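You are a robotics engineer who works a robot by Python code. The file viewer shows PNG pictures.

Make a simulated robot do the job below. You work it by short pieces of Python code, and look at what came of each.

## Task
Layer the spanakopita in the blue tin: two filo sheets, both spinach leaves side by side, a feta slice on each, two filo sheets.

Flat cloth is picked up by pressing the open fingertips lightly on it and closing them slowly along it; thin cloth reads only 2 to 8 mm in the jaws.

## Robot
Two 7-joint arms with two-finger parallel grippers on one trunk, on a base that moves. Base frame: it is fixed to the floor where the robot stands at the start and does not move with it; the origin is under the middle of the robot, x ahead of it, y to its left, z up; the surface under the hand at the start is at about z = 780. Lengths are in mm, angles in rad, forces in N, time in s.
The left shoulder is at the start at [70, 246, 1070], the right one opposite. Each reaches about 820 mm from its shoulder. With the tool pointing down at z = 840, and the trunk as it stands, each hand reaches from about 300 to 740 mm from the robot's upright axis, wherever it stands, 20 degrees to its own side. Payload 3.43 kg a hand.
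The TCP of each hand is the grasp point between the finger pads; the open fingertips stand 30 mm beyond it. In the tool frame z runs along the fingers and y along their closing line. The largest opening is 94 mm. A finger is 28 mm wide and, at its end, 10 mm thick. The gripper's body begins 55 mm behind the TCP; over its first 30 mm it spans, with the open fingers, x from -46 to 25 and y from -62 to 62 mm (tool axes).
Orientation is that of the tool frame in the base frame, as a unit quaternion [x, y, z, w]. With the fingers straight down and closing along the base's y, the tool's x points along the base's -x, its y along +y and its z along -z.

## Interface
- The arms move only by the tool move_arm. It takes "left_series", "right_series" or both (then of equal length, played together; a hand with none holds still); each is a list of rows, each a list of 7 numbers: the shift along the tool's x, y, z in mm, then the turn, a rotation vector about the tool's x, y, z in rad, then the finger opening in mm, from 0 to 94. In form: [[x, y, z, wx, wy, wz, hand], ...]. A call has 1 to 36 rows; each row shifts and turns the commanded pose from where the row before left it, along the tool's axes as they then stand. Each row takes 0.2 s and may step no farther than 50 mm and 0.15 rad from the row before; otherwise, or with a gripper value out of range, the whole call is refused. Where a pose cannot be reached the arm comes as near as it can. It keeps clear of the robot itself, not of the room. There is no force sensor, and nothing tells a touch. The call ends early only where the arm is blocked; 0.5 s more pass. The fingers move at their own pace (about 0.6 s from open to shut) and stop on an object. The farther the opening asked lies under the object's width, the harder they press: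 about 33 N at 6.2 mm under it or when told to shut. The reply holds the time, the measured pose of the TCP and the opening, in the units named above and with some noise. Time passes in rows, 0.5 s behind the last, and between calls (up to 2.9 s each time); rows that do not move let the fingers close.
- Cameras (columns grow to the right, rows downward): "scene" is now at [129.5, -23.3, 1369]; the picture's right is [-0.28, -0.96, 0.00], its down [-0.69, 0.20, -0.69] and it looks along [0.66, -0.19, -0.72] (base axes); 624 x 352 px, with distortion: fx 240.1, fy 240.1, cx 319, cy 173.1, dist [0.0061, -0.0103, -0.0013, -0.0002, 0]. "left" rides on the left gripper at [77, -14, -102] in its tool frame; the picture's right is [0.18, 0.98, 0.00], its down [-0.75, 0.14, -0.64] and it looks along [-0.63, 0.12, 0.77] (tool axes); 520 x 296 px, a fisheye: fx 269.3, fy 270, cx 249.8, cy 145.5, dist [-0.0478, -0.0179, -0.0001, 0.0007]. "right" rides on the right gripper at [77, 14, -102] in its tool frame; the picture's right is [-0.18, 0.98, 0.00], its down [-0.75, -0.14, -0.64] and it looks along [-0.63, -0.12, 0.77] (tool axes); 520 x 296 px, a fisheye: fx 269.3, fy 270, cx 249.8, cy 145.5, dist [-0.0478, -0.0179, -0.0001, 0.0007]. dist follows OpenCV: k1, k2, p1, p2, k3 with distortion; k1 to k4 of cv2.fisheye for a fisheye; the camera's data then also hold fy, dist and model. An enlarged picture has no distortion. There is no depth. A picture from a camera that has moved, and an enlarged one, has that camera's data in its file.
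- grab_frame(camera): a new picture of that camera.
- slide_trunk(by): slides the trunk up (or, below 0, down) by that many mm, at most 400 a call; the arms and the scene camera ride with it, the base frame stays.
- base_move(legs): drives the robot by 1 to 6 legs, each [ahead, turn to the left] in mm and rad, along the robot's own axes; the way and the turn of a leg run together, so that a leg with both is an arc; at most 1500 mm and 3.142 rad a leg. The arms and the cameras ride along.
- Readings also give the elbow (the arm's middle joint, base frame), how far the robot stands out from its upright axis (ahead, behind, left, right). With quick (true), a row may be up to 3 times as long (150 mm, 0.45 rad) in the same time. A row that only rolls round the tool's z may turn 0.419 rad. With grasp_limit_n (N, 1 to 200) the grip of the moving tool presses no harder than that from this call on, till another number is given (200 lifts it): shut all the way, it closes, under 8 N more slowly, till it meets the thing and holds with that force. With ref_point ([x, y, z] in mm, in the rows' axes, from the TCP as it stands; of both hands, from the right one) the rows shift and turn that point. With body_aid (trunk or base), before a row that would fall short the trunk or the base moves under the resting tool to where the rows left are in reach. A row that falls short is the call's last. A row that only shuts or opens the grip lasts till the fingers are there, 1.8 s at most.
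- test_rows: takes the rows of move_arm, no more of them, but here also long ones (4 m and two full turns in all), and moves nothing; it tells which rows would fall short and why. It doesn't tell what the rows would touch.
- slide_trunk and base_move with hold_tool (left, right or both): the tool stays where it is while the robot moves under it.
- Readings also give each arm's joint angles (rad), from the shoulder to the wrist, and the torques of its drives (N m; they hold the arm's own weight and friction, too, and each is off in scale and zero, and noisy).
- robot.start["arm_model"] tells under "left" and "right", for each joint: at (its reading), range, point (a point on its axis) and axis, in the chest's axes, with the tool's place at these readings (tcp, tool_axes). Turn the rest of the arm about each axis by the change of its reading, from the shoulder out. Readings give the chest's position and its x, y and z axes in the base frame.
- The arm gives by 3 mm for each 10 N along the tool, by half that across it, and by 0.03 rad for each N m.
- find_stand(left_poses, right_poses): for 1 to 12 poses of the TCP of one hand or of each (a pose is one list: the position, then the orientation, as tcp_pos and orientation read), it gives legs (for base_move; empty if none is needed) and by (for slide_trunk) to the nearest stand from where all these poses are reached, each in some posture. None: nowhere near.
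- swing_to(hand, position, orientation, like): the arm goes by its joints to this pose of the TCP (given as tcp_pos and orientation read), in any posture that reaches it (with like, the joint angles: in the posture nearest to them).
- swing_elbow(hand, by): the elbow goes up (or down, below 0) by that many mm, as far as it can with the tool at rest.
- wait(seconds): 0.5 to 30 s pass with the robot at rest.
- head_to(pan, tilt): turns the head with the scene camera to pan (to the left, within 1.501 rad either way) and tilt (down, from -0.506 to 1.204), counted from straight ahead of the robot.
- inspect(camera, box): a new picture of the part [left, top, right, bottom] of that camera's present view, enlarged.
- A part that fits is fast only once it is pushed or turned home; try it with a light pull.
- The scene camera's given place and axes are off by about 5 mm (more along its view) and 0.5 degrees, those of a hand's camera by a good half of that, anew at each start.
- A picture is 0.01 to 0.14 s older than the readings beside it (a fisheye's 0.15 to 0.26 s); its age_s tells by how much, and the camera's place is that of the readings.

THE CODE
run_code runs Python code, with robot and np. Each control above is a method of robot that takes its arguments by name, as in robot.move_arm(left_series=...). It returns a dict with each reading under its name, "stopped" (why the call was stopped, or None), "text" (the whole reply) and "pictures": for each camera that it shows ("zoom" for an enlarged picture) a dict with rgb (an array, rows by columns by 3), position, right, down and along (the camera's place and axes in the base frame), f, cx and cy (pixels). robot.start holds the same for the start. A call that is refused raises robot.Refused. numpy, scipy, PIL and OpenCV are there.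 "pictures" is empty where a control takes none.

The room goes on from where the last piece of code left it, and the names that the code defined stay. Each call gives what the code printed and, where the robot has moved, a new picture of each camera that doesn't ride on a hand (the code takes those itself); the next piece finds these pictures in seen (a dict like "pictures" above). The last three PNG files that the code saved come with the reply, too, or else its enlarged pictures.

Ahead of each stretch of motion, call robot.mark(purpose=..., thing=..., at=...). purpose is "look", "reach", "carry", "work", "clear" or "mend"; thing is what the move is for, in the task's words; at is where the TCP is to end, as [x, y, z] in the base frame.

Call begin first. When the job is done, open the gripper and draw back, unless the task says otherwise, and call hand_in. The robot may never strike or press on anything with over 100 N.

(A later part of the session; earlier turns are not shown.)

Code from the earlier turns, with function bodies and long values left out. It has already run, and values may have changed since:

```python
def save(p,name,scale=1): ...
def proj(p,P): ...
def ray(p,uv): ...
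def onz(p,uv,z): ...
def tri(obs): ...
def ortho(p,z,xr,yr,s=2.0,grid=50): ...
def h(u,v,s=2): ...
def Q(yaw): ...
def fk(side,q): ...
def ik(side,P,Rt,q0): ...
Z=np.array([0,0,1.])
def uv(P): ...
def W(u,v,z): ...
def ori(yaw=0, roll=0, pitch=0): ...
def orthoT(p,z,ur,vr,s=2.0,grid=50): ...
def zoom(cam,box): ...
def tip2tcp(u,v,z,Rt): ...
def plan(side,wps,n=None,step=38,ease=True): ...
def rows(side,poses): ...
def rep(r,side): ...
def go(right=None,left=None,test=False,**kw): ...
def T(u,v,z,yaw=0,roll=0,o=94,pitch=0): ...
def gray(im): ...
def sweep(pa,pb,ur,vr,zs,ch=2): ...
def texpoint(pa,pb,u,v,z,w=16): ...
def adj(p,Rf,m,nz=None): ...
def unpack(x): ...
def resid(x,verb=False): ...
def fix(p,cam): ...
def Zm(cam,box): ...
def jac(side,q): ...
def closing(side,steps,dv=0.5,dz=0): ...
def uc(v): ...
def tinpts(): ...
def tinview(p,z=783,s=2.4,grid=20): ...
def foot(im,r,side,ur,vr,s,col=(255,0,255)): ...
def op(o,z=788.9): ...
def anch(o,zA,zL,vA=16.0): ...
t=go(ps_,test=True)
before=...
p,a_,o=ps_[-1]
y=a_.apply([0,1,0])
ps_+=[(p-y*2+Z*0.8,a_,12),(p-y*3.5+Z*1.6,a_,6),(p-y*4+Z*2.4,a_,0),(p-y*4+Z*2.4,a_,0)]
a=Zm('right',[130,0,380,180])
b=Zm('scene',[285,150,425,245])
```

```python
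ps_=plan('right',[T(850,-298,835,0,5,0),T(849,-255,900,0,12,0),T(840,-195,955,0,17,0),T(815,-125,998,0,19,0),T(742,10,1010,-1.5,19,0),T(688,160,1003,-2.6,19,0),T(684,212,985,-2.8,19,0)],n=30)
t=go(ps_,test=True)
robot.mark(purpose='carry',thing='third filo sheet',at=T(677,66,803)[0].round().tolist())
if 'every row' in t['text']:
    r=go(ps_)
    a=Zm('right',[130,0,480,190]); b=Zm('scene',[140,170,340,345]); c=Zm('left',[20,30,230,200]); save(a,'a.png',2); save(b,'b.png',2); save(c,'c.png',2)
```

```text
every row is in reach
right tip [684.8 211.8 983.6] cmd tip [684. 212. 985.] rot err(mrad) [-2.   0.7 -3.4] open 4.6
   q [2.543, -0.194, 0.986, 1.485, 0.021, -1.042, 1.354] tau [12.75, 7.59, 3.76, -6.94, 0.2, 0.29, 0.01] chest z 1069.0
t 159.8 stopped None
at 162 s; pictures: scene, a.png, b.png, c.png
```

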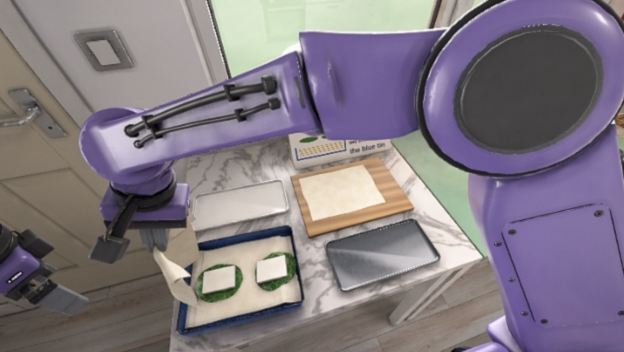

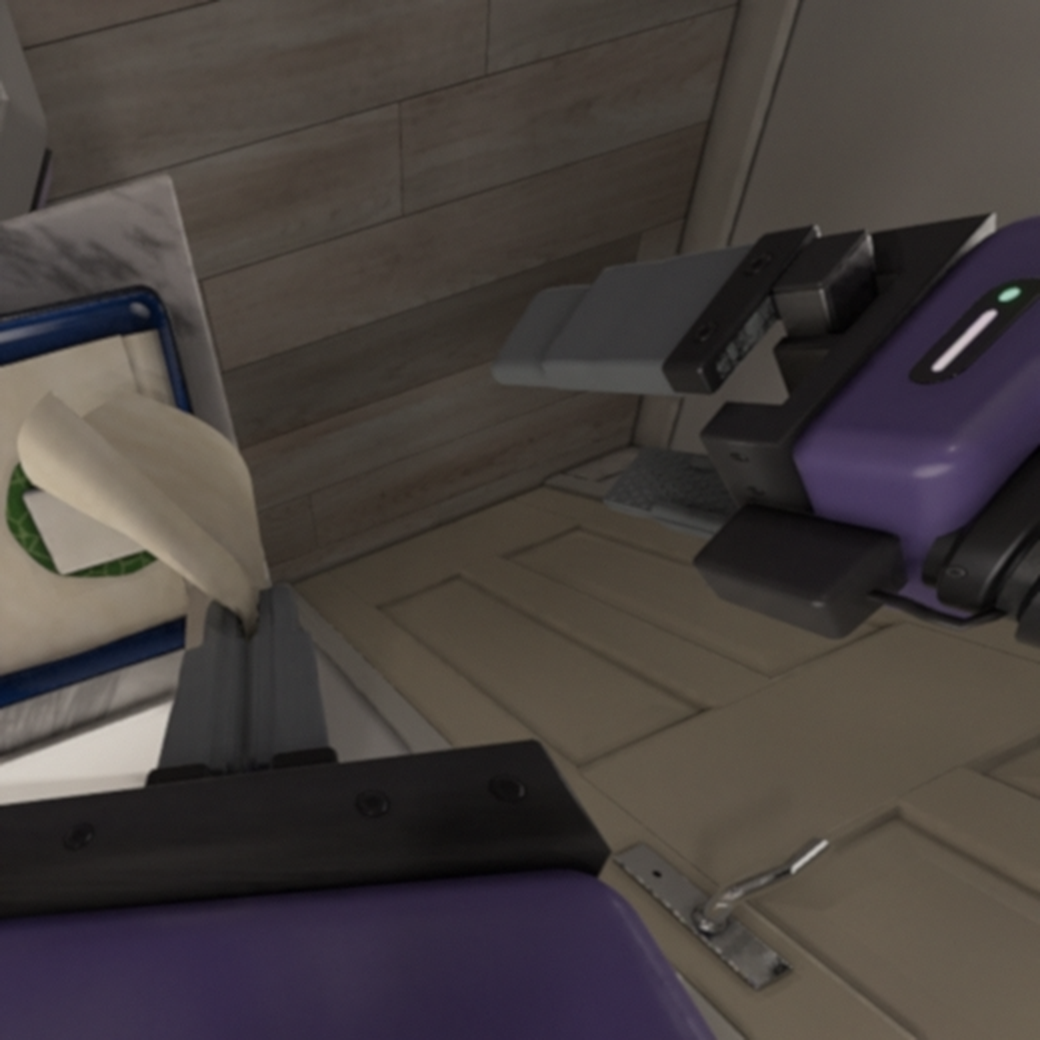

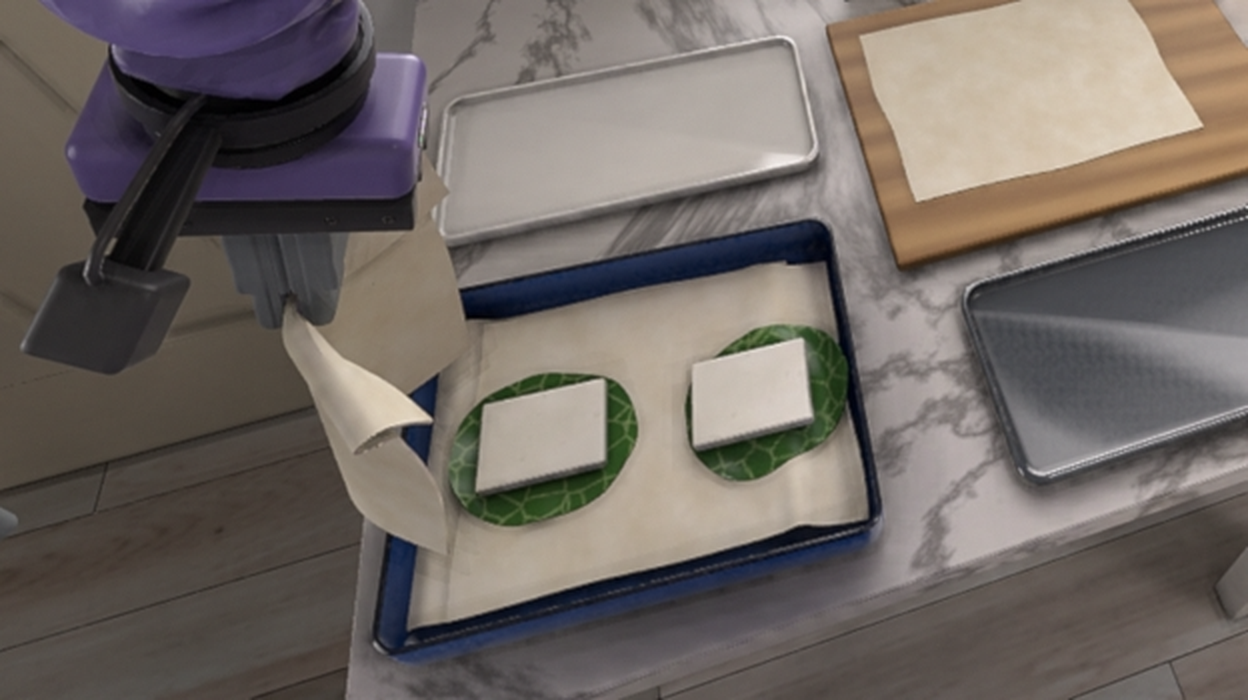

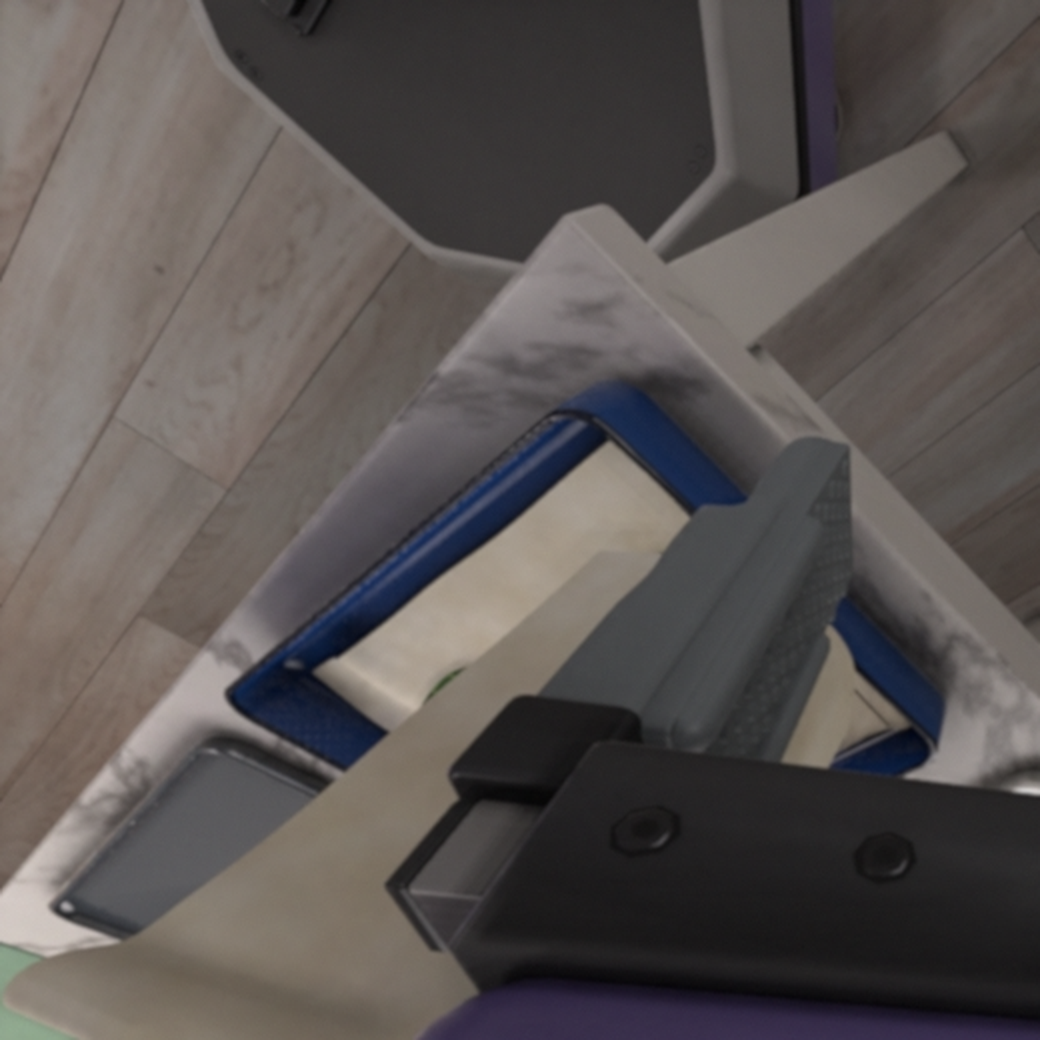

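```python
for k,o in {'near':[(b,h(446,555)),(c,h(598,552)),(a,h(132,394))],'far':[(b,h(466,350)),(c,h(857,670))],'flap near':[(b,h(432,421)),(a,h(50,393))]}.items():
    X,e=tri(o); print(k,uv(X),e)
print(uv(onz(a,[h(160,402),h(200,420),h(235,445),h(251,480),h(254,520)],824)))
print(uv(onz(b,[h(443,500),h(425,462),h(402,436),h(410,392),h(440,372)],824)))
b3=Zm('scene',[140,215,230,320]); a3=Zm('right',[170,20,300,140]); save(b3,'a.png',2); save(a3,'b.png',2)
```

```text
near [625.  210.7 825.3] [array([-0.3, -5.8]), array([-1.5, -5.2]), array([-2.3, -1.9])]
far [739.9 216.2 795.2] [array([0.1, 5.9]), array([3.4, 6.8])]
flap near [617.9 174.2 959.3] [array([-8.4,  9.3]), array([-5.8, 16.6])]
[[633.9 224.7 824. ]
 [647.2 242.5 824. ]
 [664.1 258.2 824. ]
 [684.6 262.8 824. ]
 [707.4 258.9 824. ]]
[[647.8 213.6 824. ]
 [671.  224.3 824. ]
 [689.2 237.6 824. ]
 [714.  235.5 824. ]
 [721.5 219.8 824. ]]
at 163 s; pictures: a.png, b.png
```

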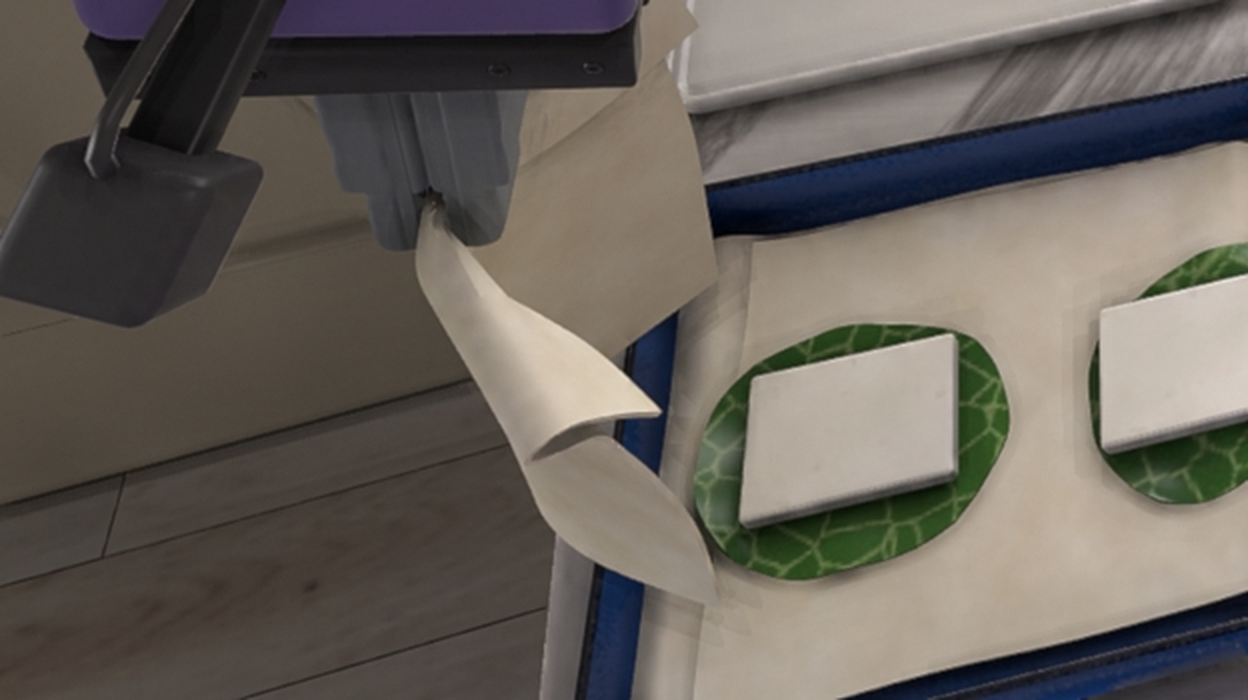

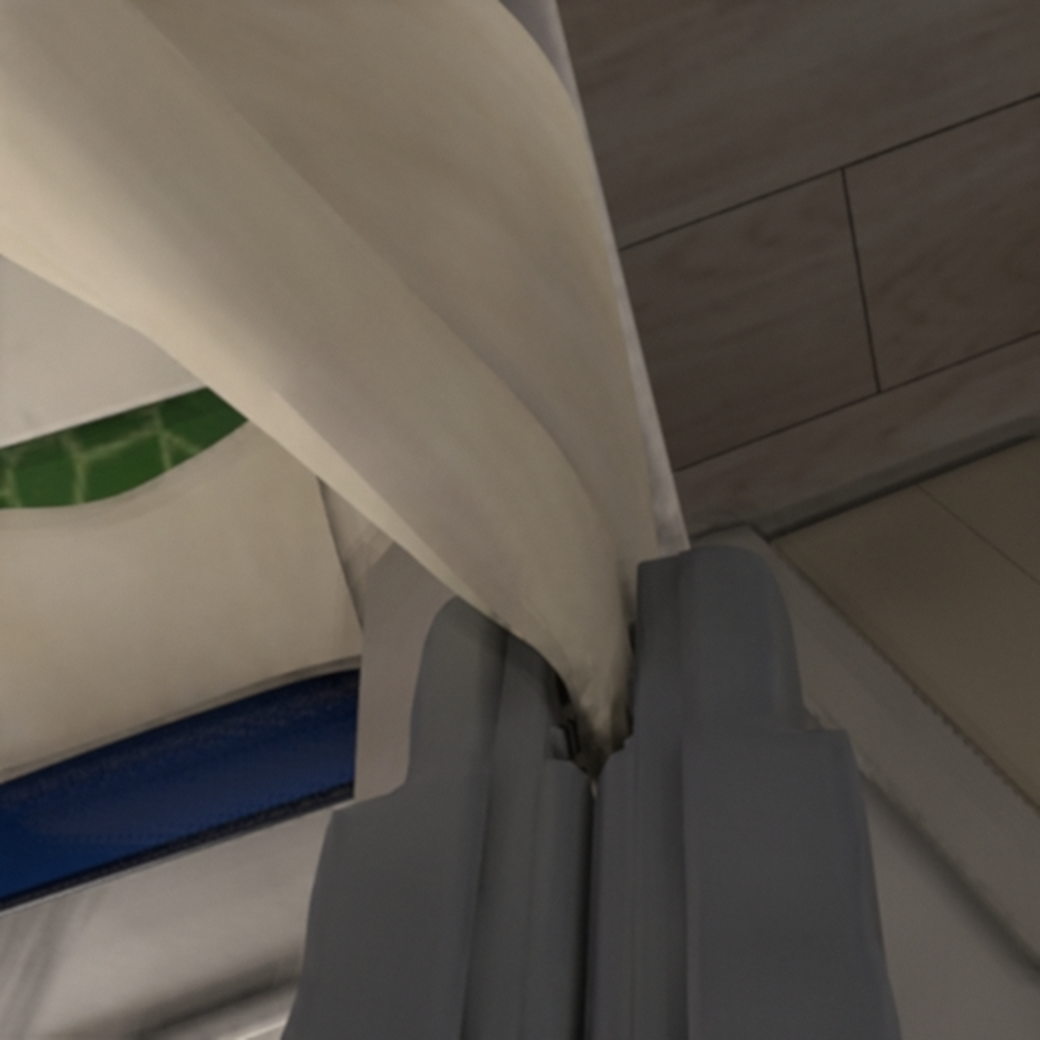

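```python
ps_=plan('right',[T(685,235,987,-2.8,26,0),T(686,252,978,-2.8,31,0)],n=5)
t=go(ps_,test=True)
if 'every row' in t['text']:
    r=go(ps_)
    a=Zm('right',[60,0,400,190]); b=Zm('scene',[110,190,310,345]); c=Zm('left',[20,30,230,200]); save(a,'a.png',2); save(b,'b.png',2); save(c,'c.png',2)
```

```text
every row is in reach
right tip [686.7 252.  977.1] cmd tip [686. 252. 978.] rot err(mrad) [-3.2 -0.6  1.2] open 4.6
   q [2.466, -0.171, 1.009, 1.522, -0.035, -0.77, 1.232] tau [13.78, 8.07, 4.38, -6.48, 0.29, 0.45, -0.03] chest z 1069.0
t 163.9 stopped None
at 167 s; pictures: scene, a.png, b.png, c.png
```

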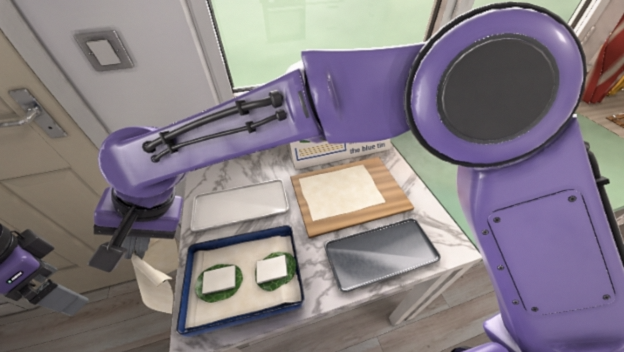

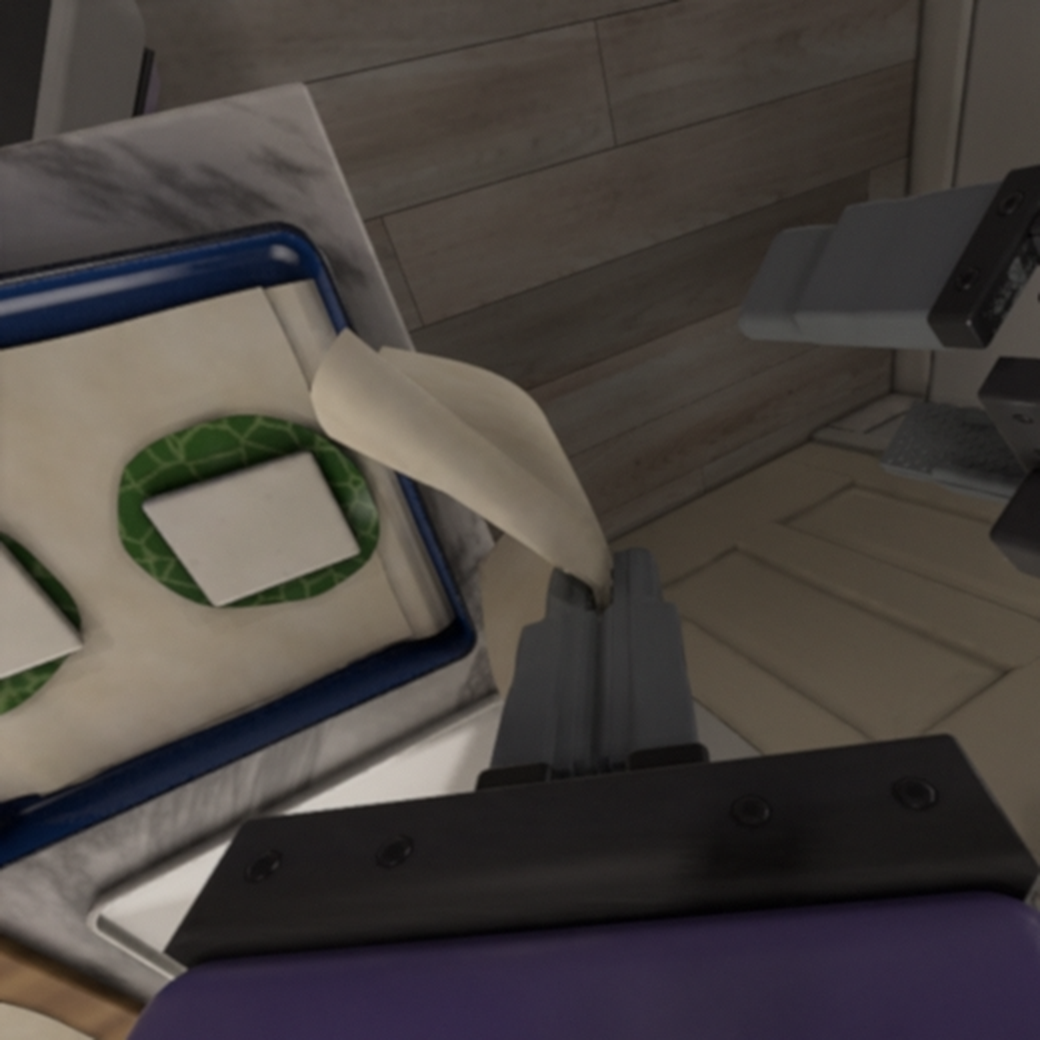

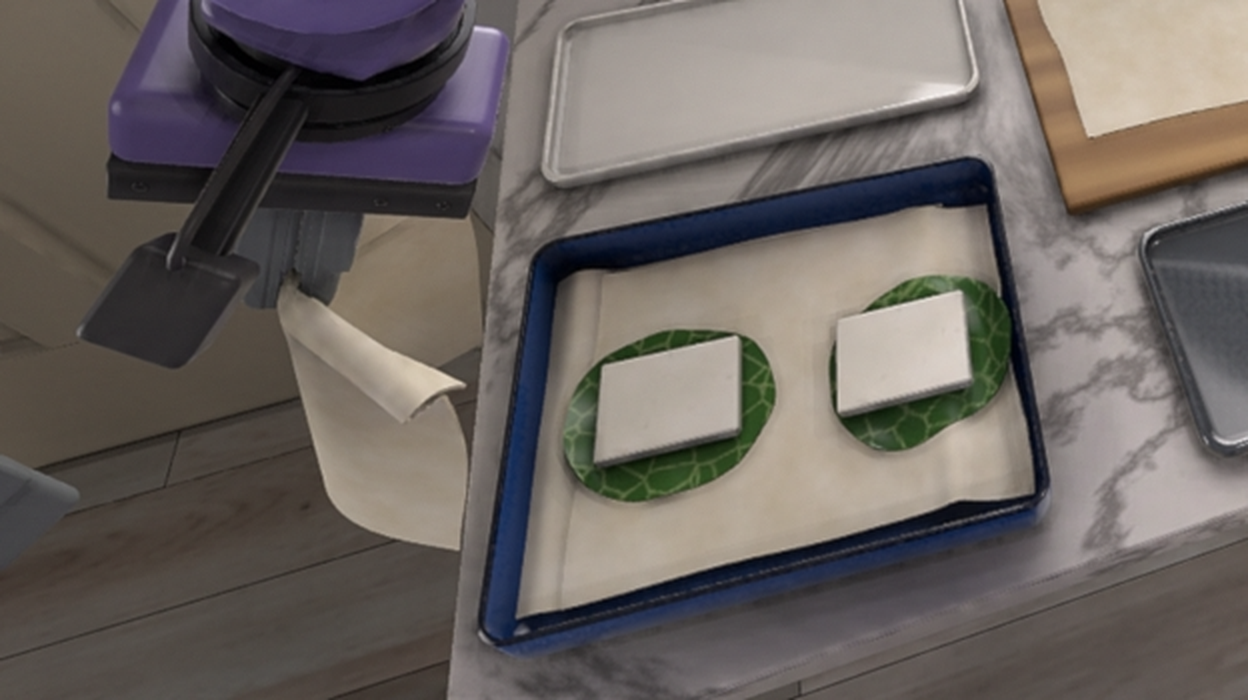

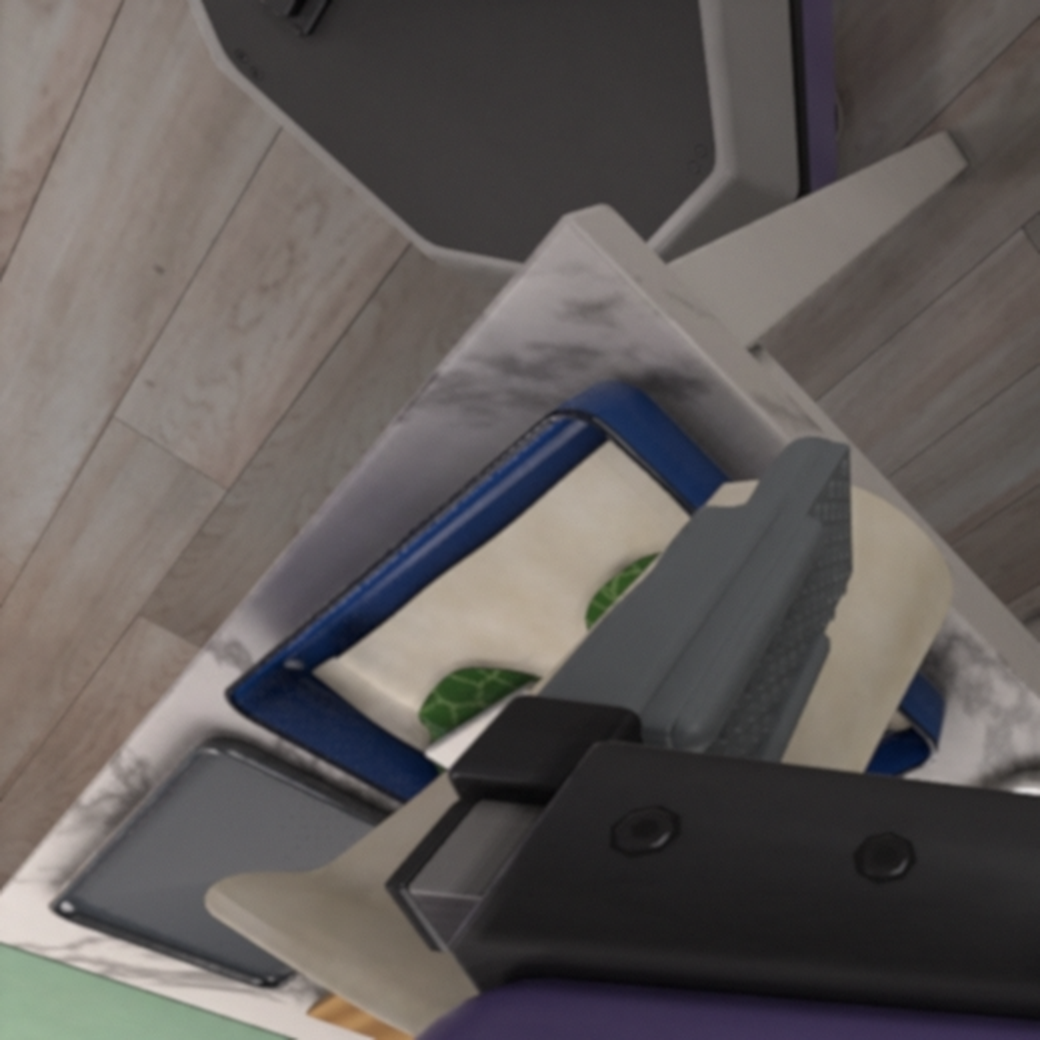

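```python
def uc(v): return 679+(v-112)*0.049
ps_=plan('right',[T(uc(249),249,957,-2.8,32,0),T(uc(225),225,935,-2.8,33,0),T(uc(185),185,908,-2.8,34,0),T(uc(140),140,878,-2.8,33,0)],n=10)
r=go(ps_)
a=Zm('right',[130,0,480,190]); b=Zm('scene',[130,190,330,345]); c=Zm('left',[20,30,230,200]); save(a,'a.png',2); save(b,'b.png',2); save(c,'c.png',2)
```

```text
right tip [682.7 139.6 878.1] cmd tip [680.4 140.  878. ] rot err(mrad) [-0.   0.3 -2. ] open 4.5
   q [2.384, 0.089, 0.829, 1.953, -0.244, -0.386, 0.979] tau [14.86, 3.52, 4.69, -4.38, 0.32, 0.22, 0.02] chest z 1071.1
t 171.2 stopped None
at 172 s; pictures: scene, a.png, b.png, c.png
```

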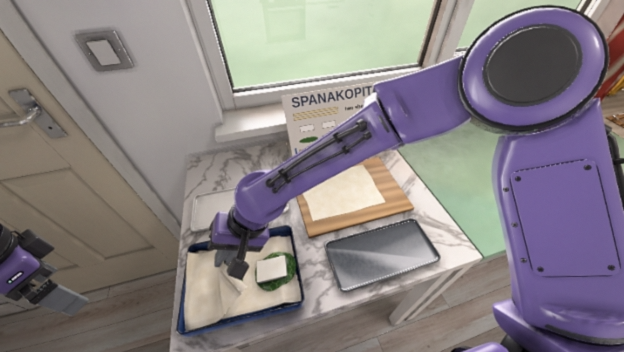

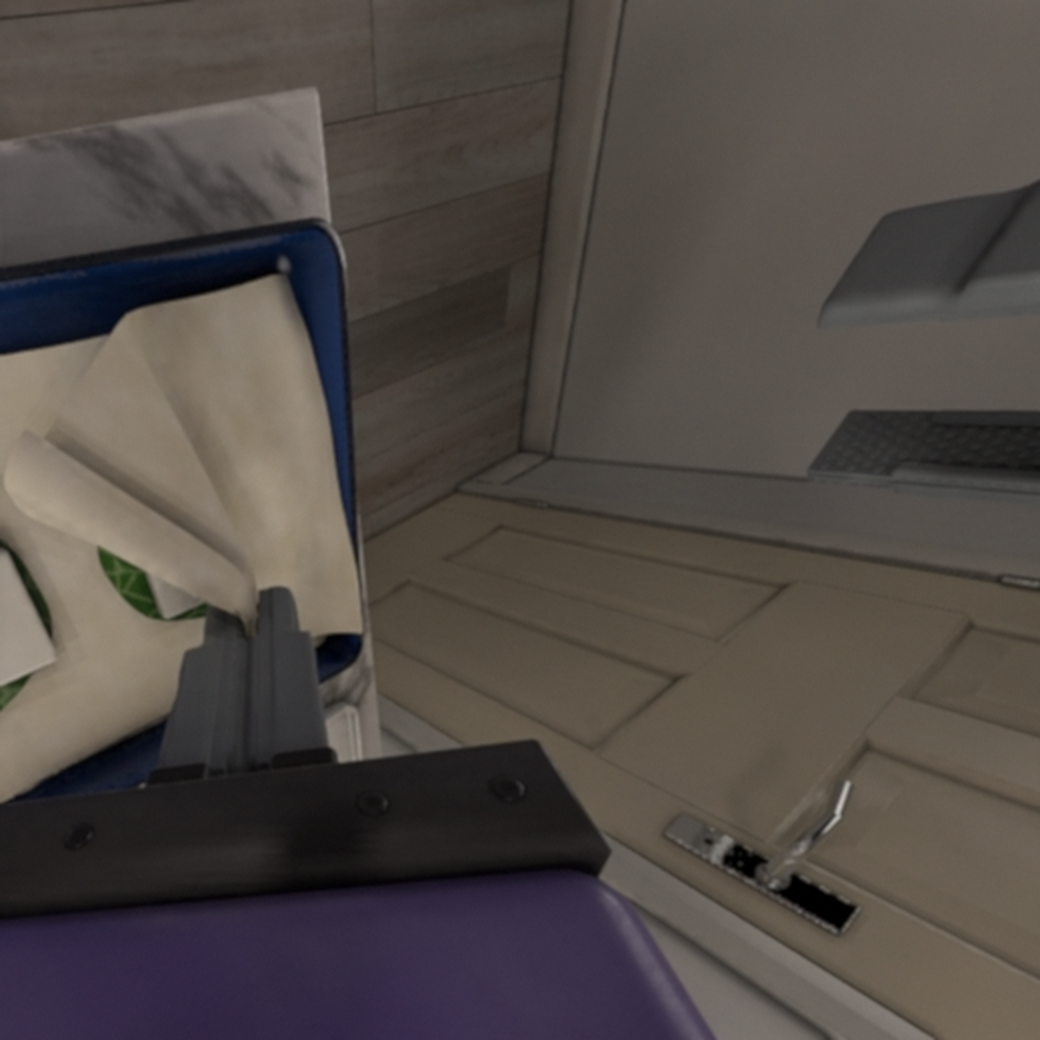

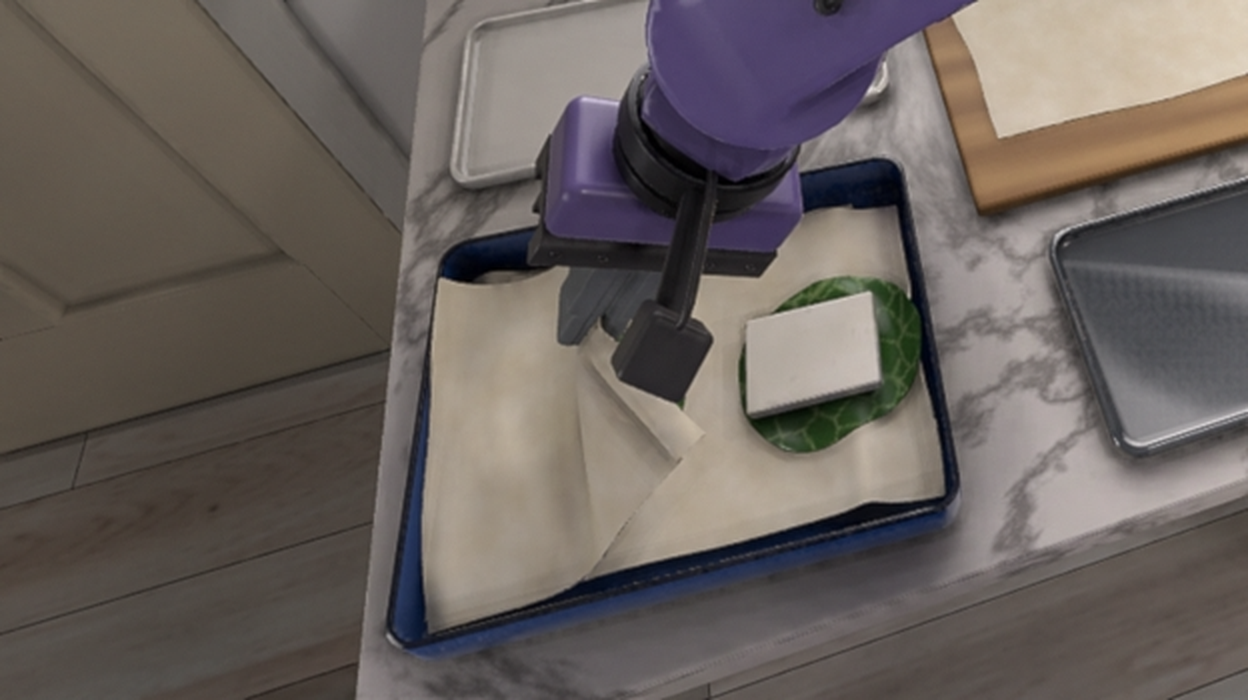

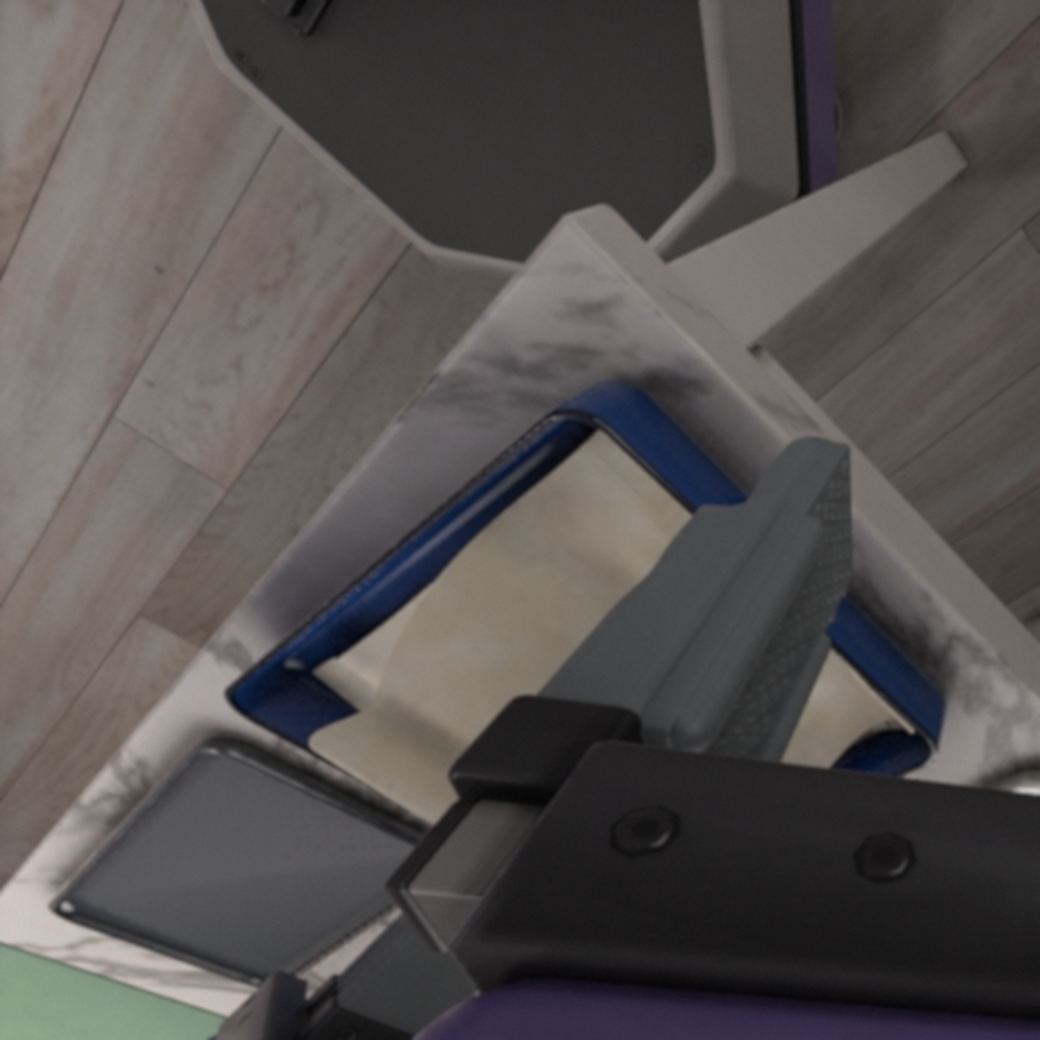

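```python
ps_=plan('right',[T(uc(100)+2,100,848,-2.8,28,0),T(uc(72)+2,72,822,-2.8,17,0),T(uc(65)+2,65,807,-2.8,6,0)],n=8)
r=go(ps_)
b2=Zm('scene',[160,215,330,345]); a2=Zm('right',[130,0,480,190])
save(a2,'a.png',2); save(b2,'b.png',2); save(np.vstack([tinview(b2,795),tinview(a2,795)]),'c.png')
```

```text
right tip [680.9  64.8 807.2] cmd tip [678.7  65.  807. ] rot err(mrad) [-3.8 -2.3  3.2] open 4.5
   q [2.466, -0.204, 0.675, 1.878, -0.195, -0.661, 1.166] tau [13.24, 4.9, 2.42, -4.86, 0.11, -0.18, 0.03] chest z 1071.0
t 173.9 stopped None
at 174 s; pictures: scene, a.png, b.png, c.png
```

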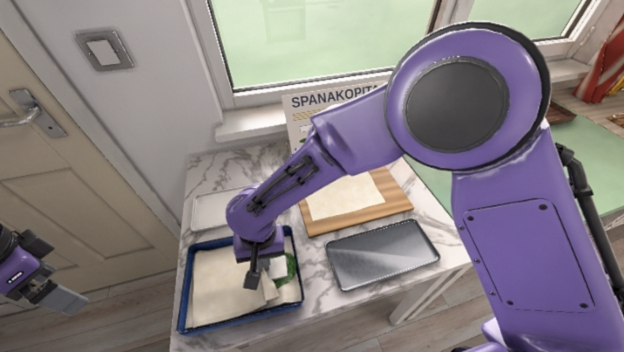

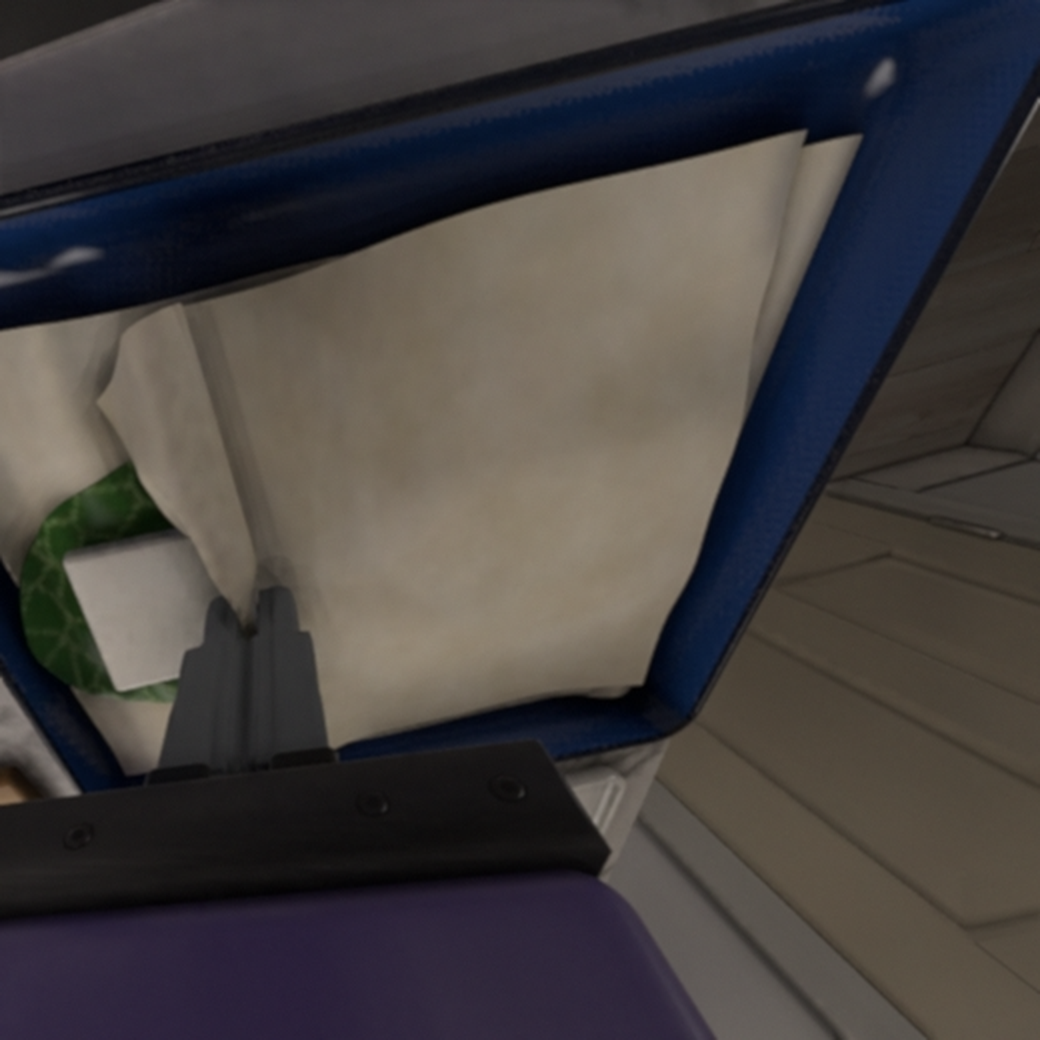

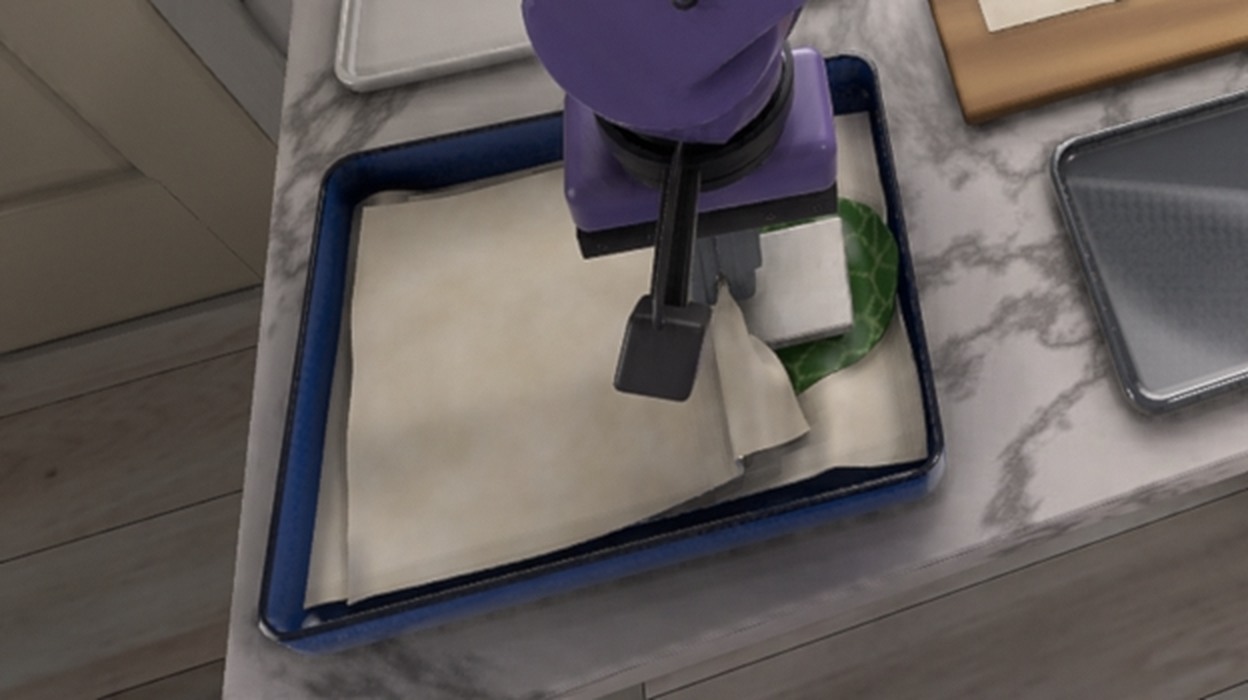

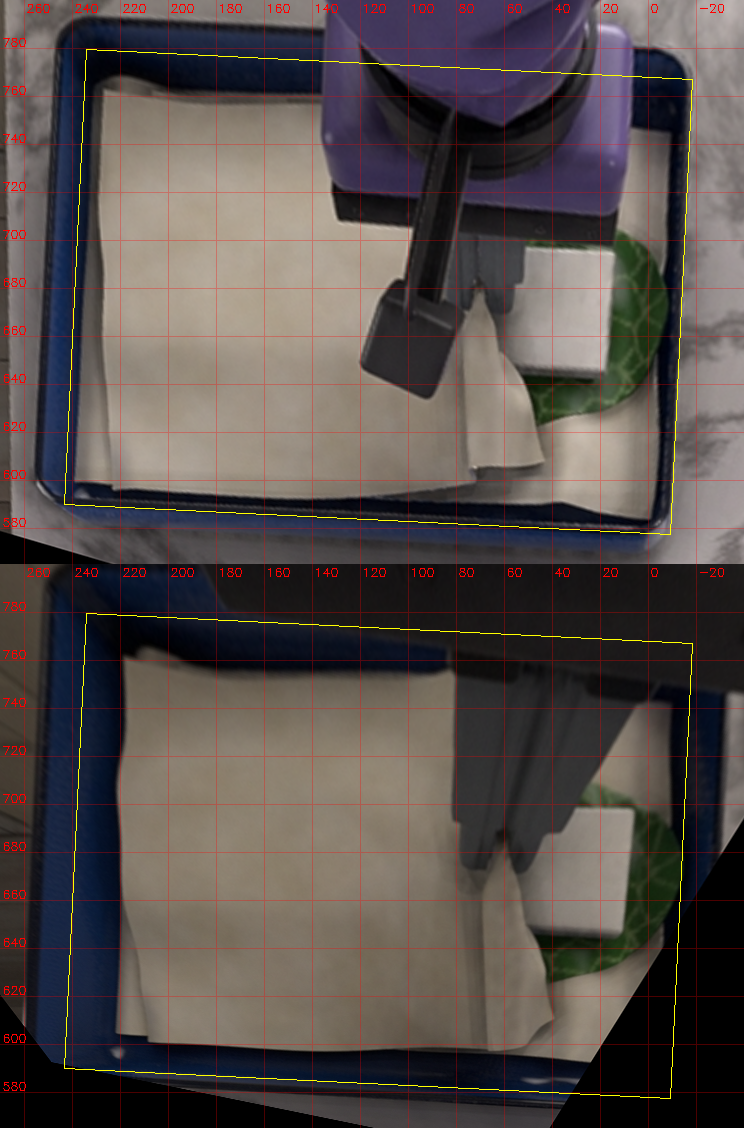

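```python
robot.mark(purpose='work',thing='third filo sheet',at=T(674,42,799)[0].round().tolist())
def spread(o,z,vI=67.5,u=674.5,roll=0): return T(u+0.049*(-o/2),vI-o/2,z,-3.5,roll,o)
ps_=[T(676,65,802.5,-3.2,2,0),T(674.5,65,799,-3.5,0,0)]+[spread(o,799) for o in (12,20,28)]
r=go(ps_)
b2=Zm('scene',[160,215,330,345]); a2=Zm('right',[130,0,400,190])
save(a2,'a.png',2); save(b2,'b.png',2)
```

```text
right tip [676.3  54.6 800.3] cmd tip [673.8  53.5 799. ] rot err(mrad) [ 2.1 -1.9 -2.4] open 29.0
   q [2.337, -0.112, 0.773, 1.857, -0.508, -0.853, 1.524] tau [12.78, 2.51, 3.06, -2.8, 0.18, -0.73, 0.04] chest z 1070.8
t 176.1 stopped None
at 176 s; pictures: scene, a.png, b.png
```

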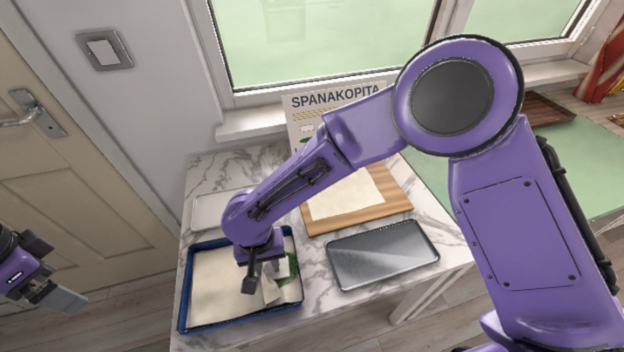

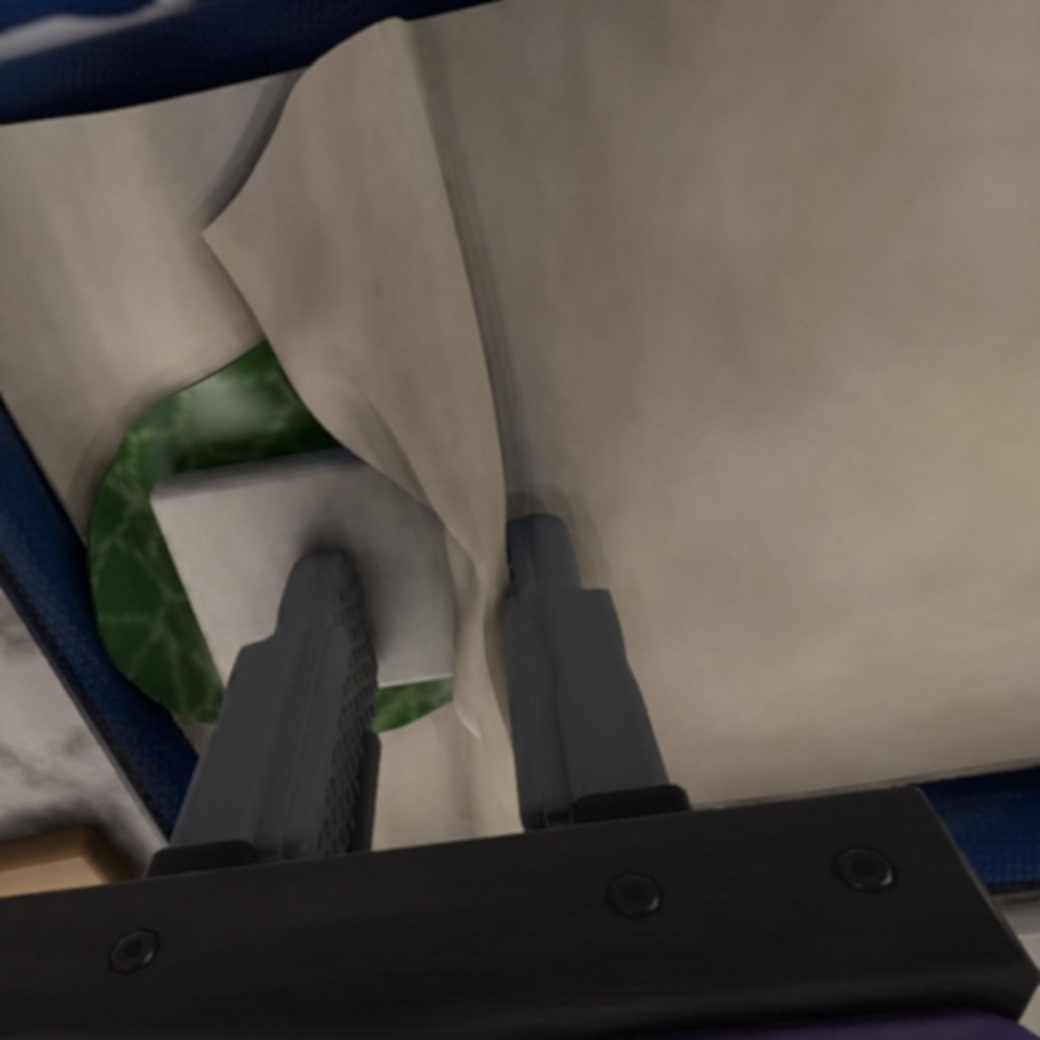

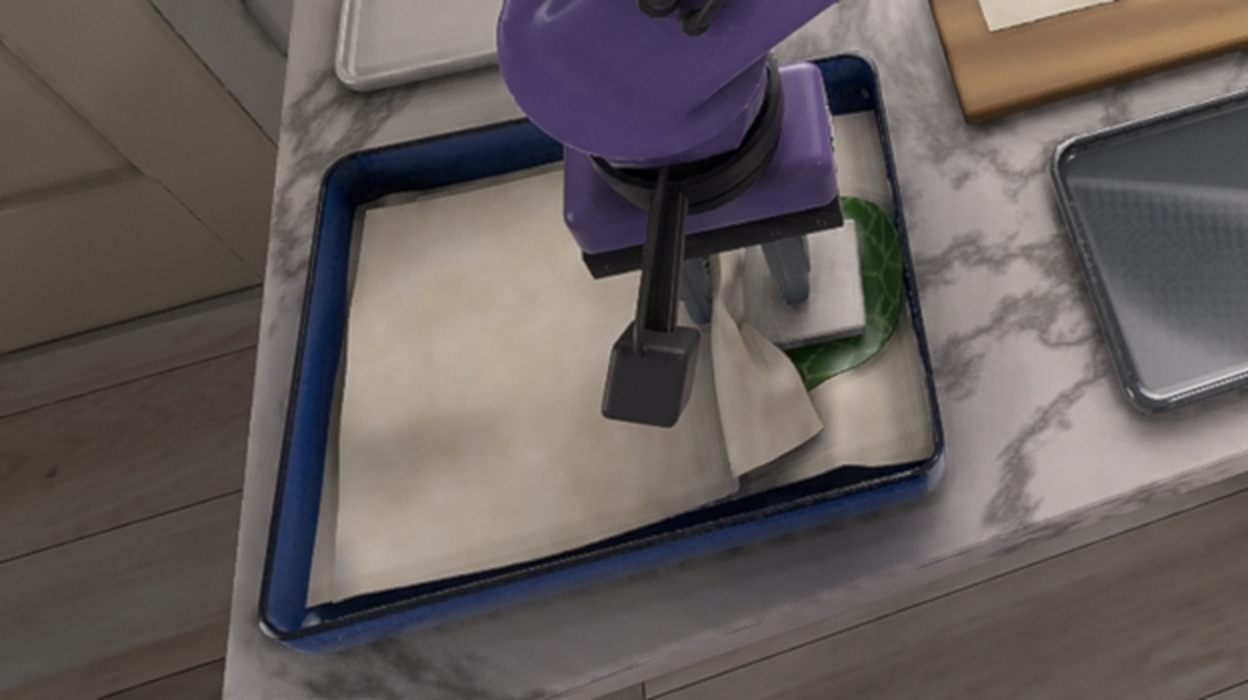

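```python
a=Zm('right',[200,40,310,170]); b=Zm('scene',[245,250,305,310]); c=Zm('left',[40,100,160,200]); save(a,'a.png',2); save(b,'b.png',2); save(c,'c.png',2)
```

```text
at 176 s; pictures: a.png, b.png, c.png
```

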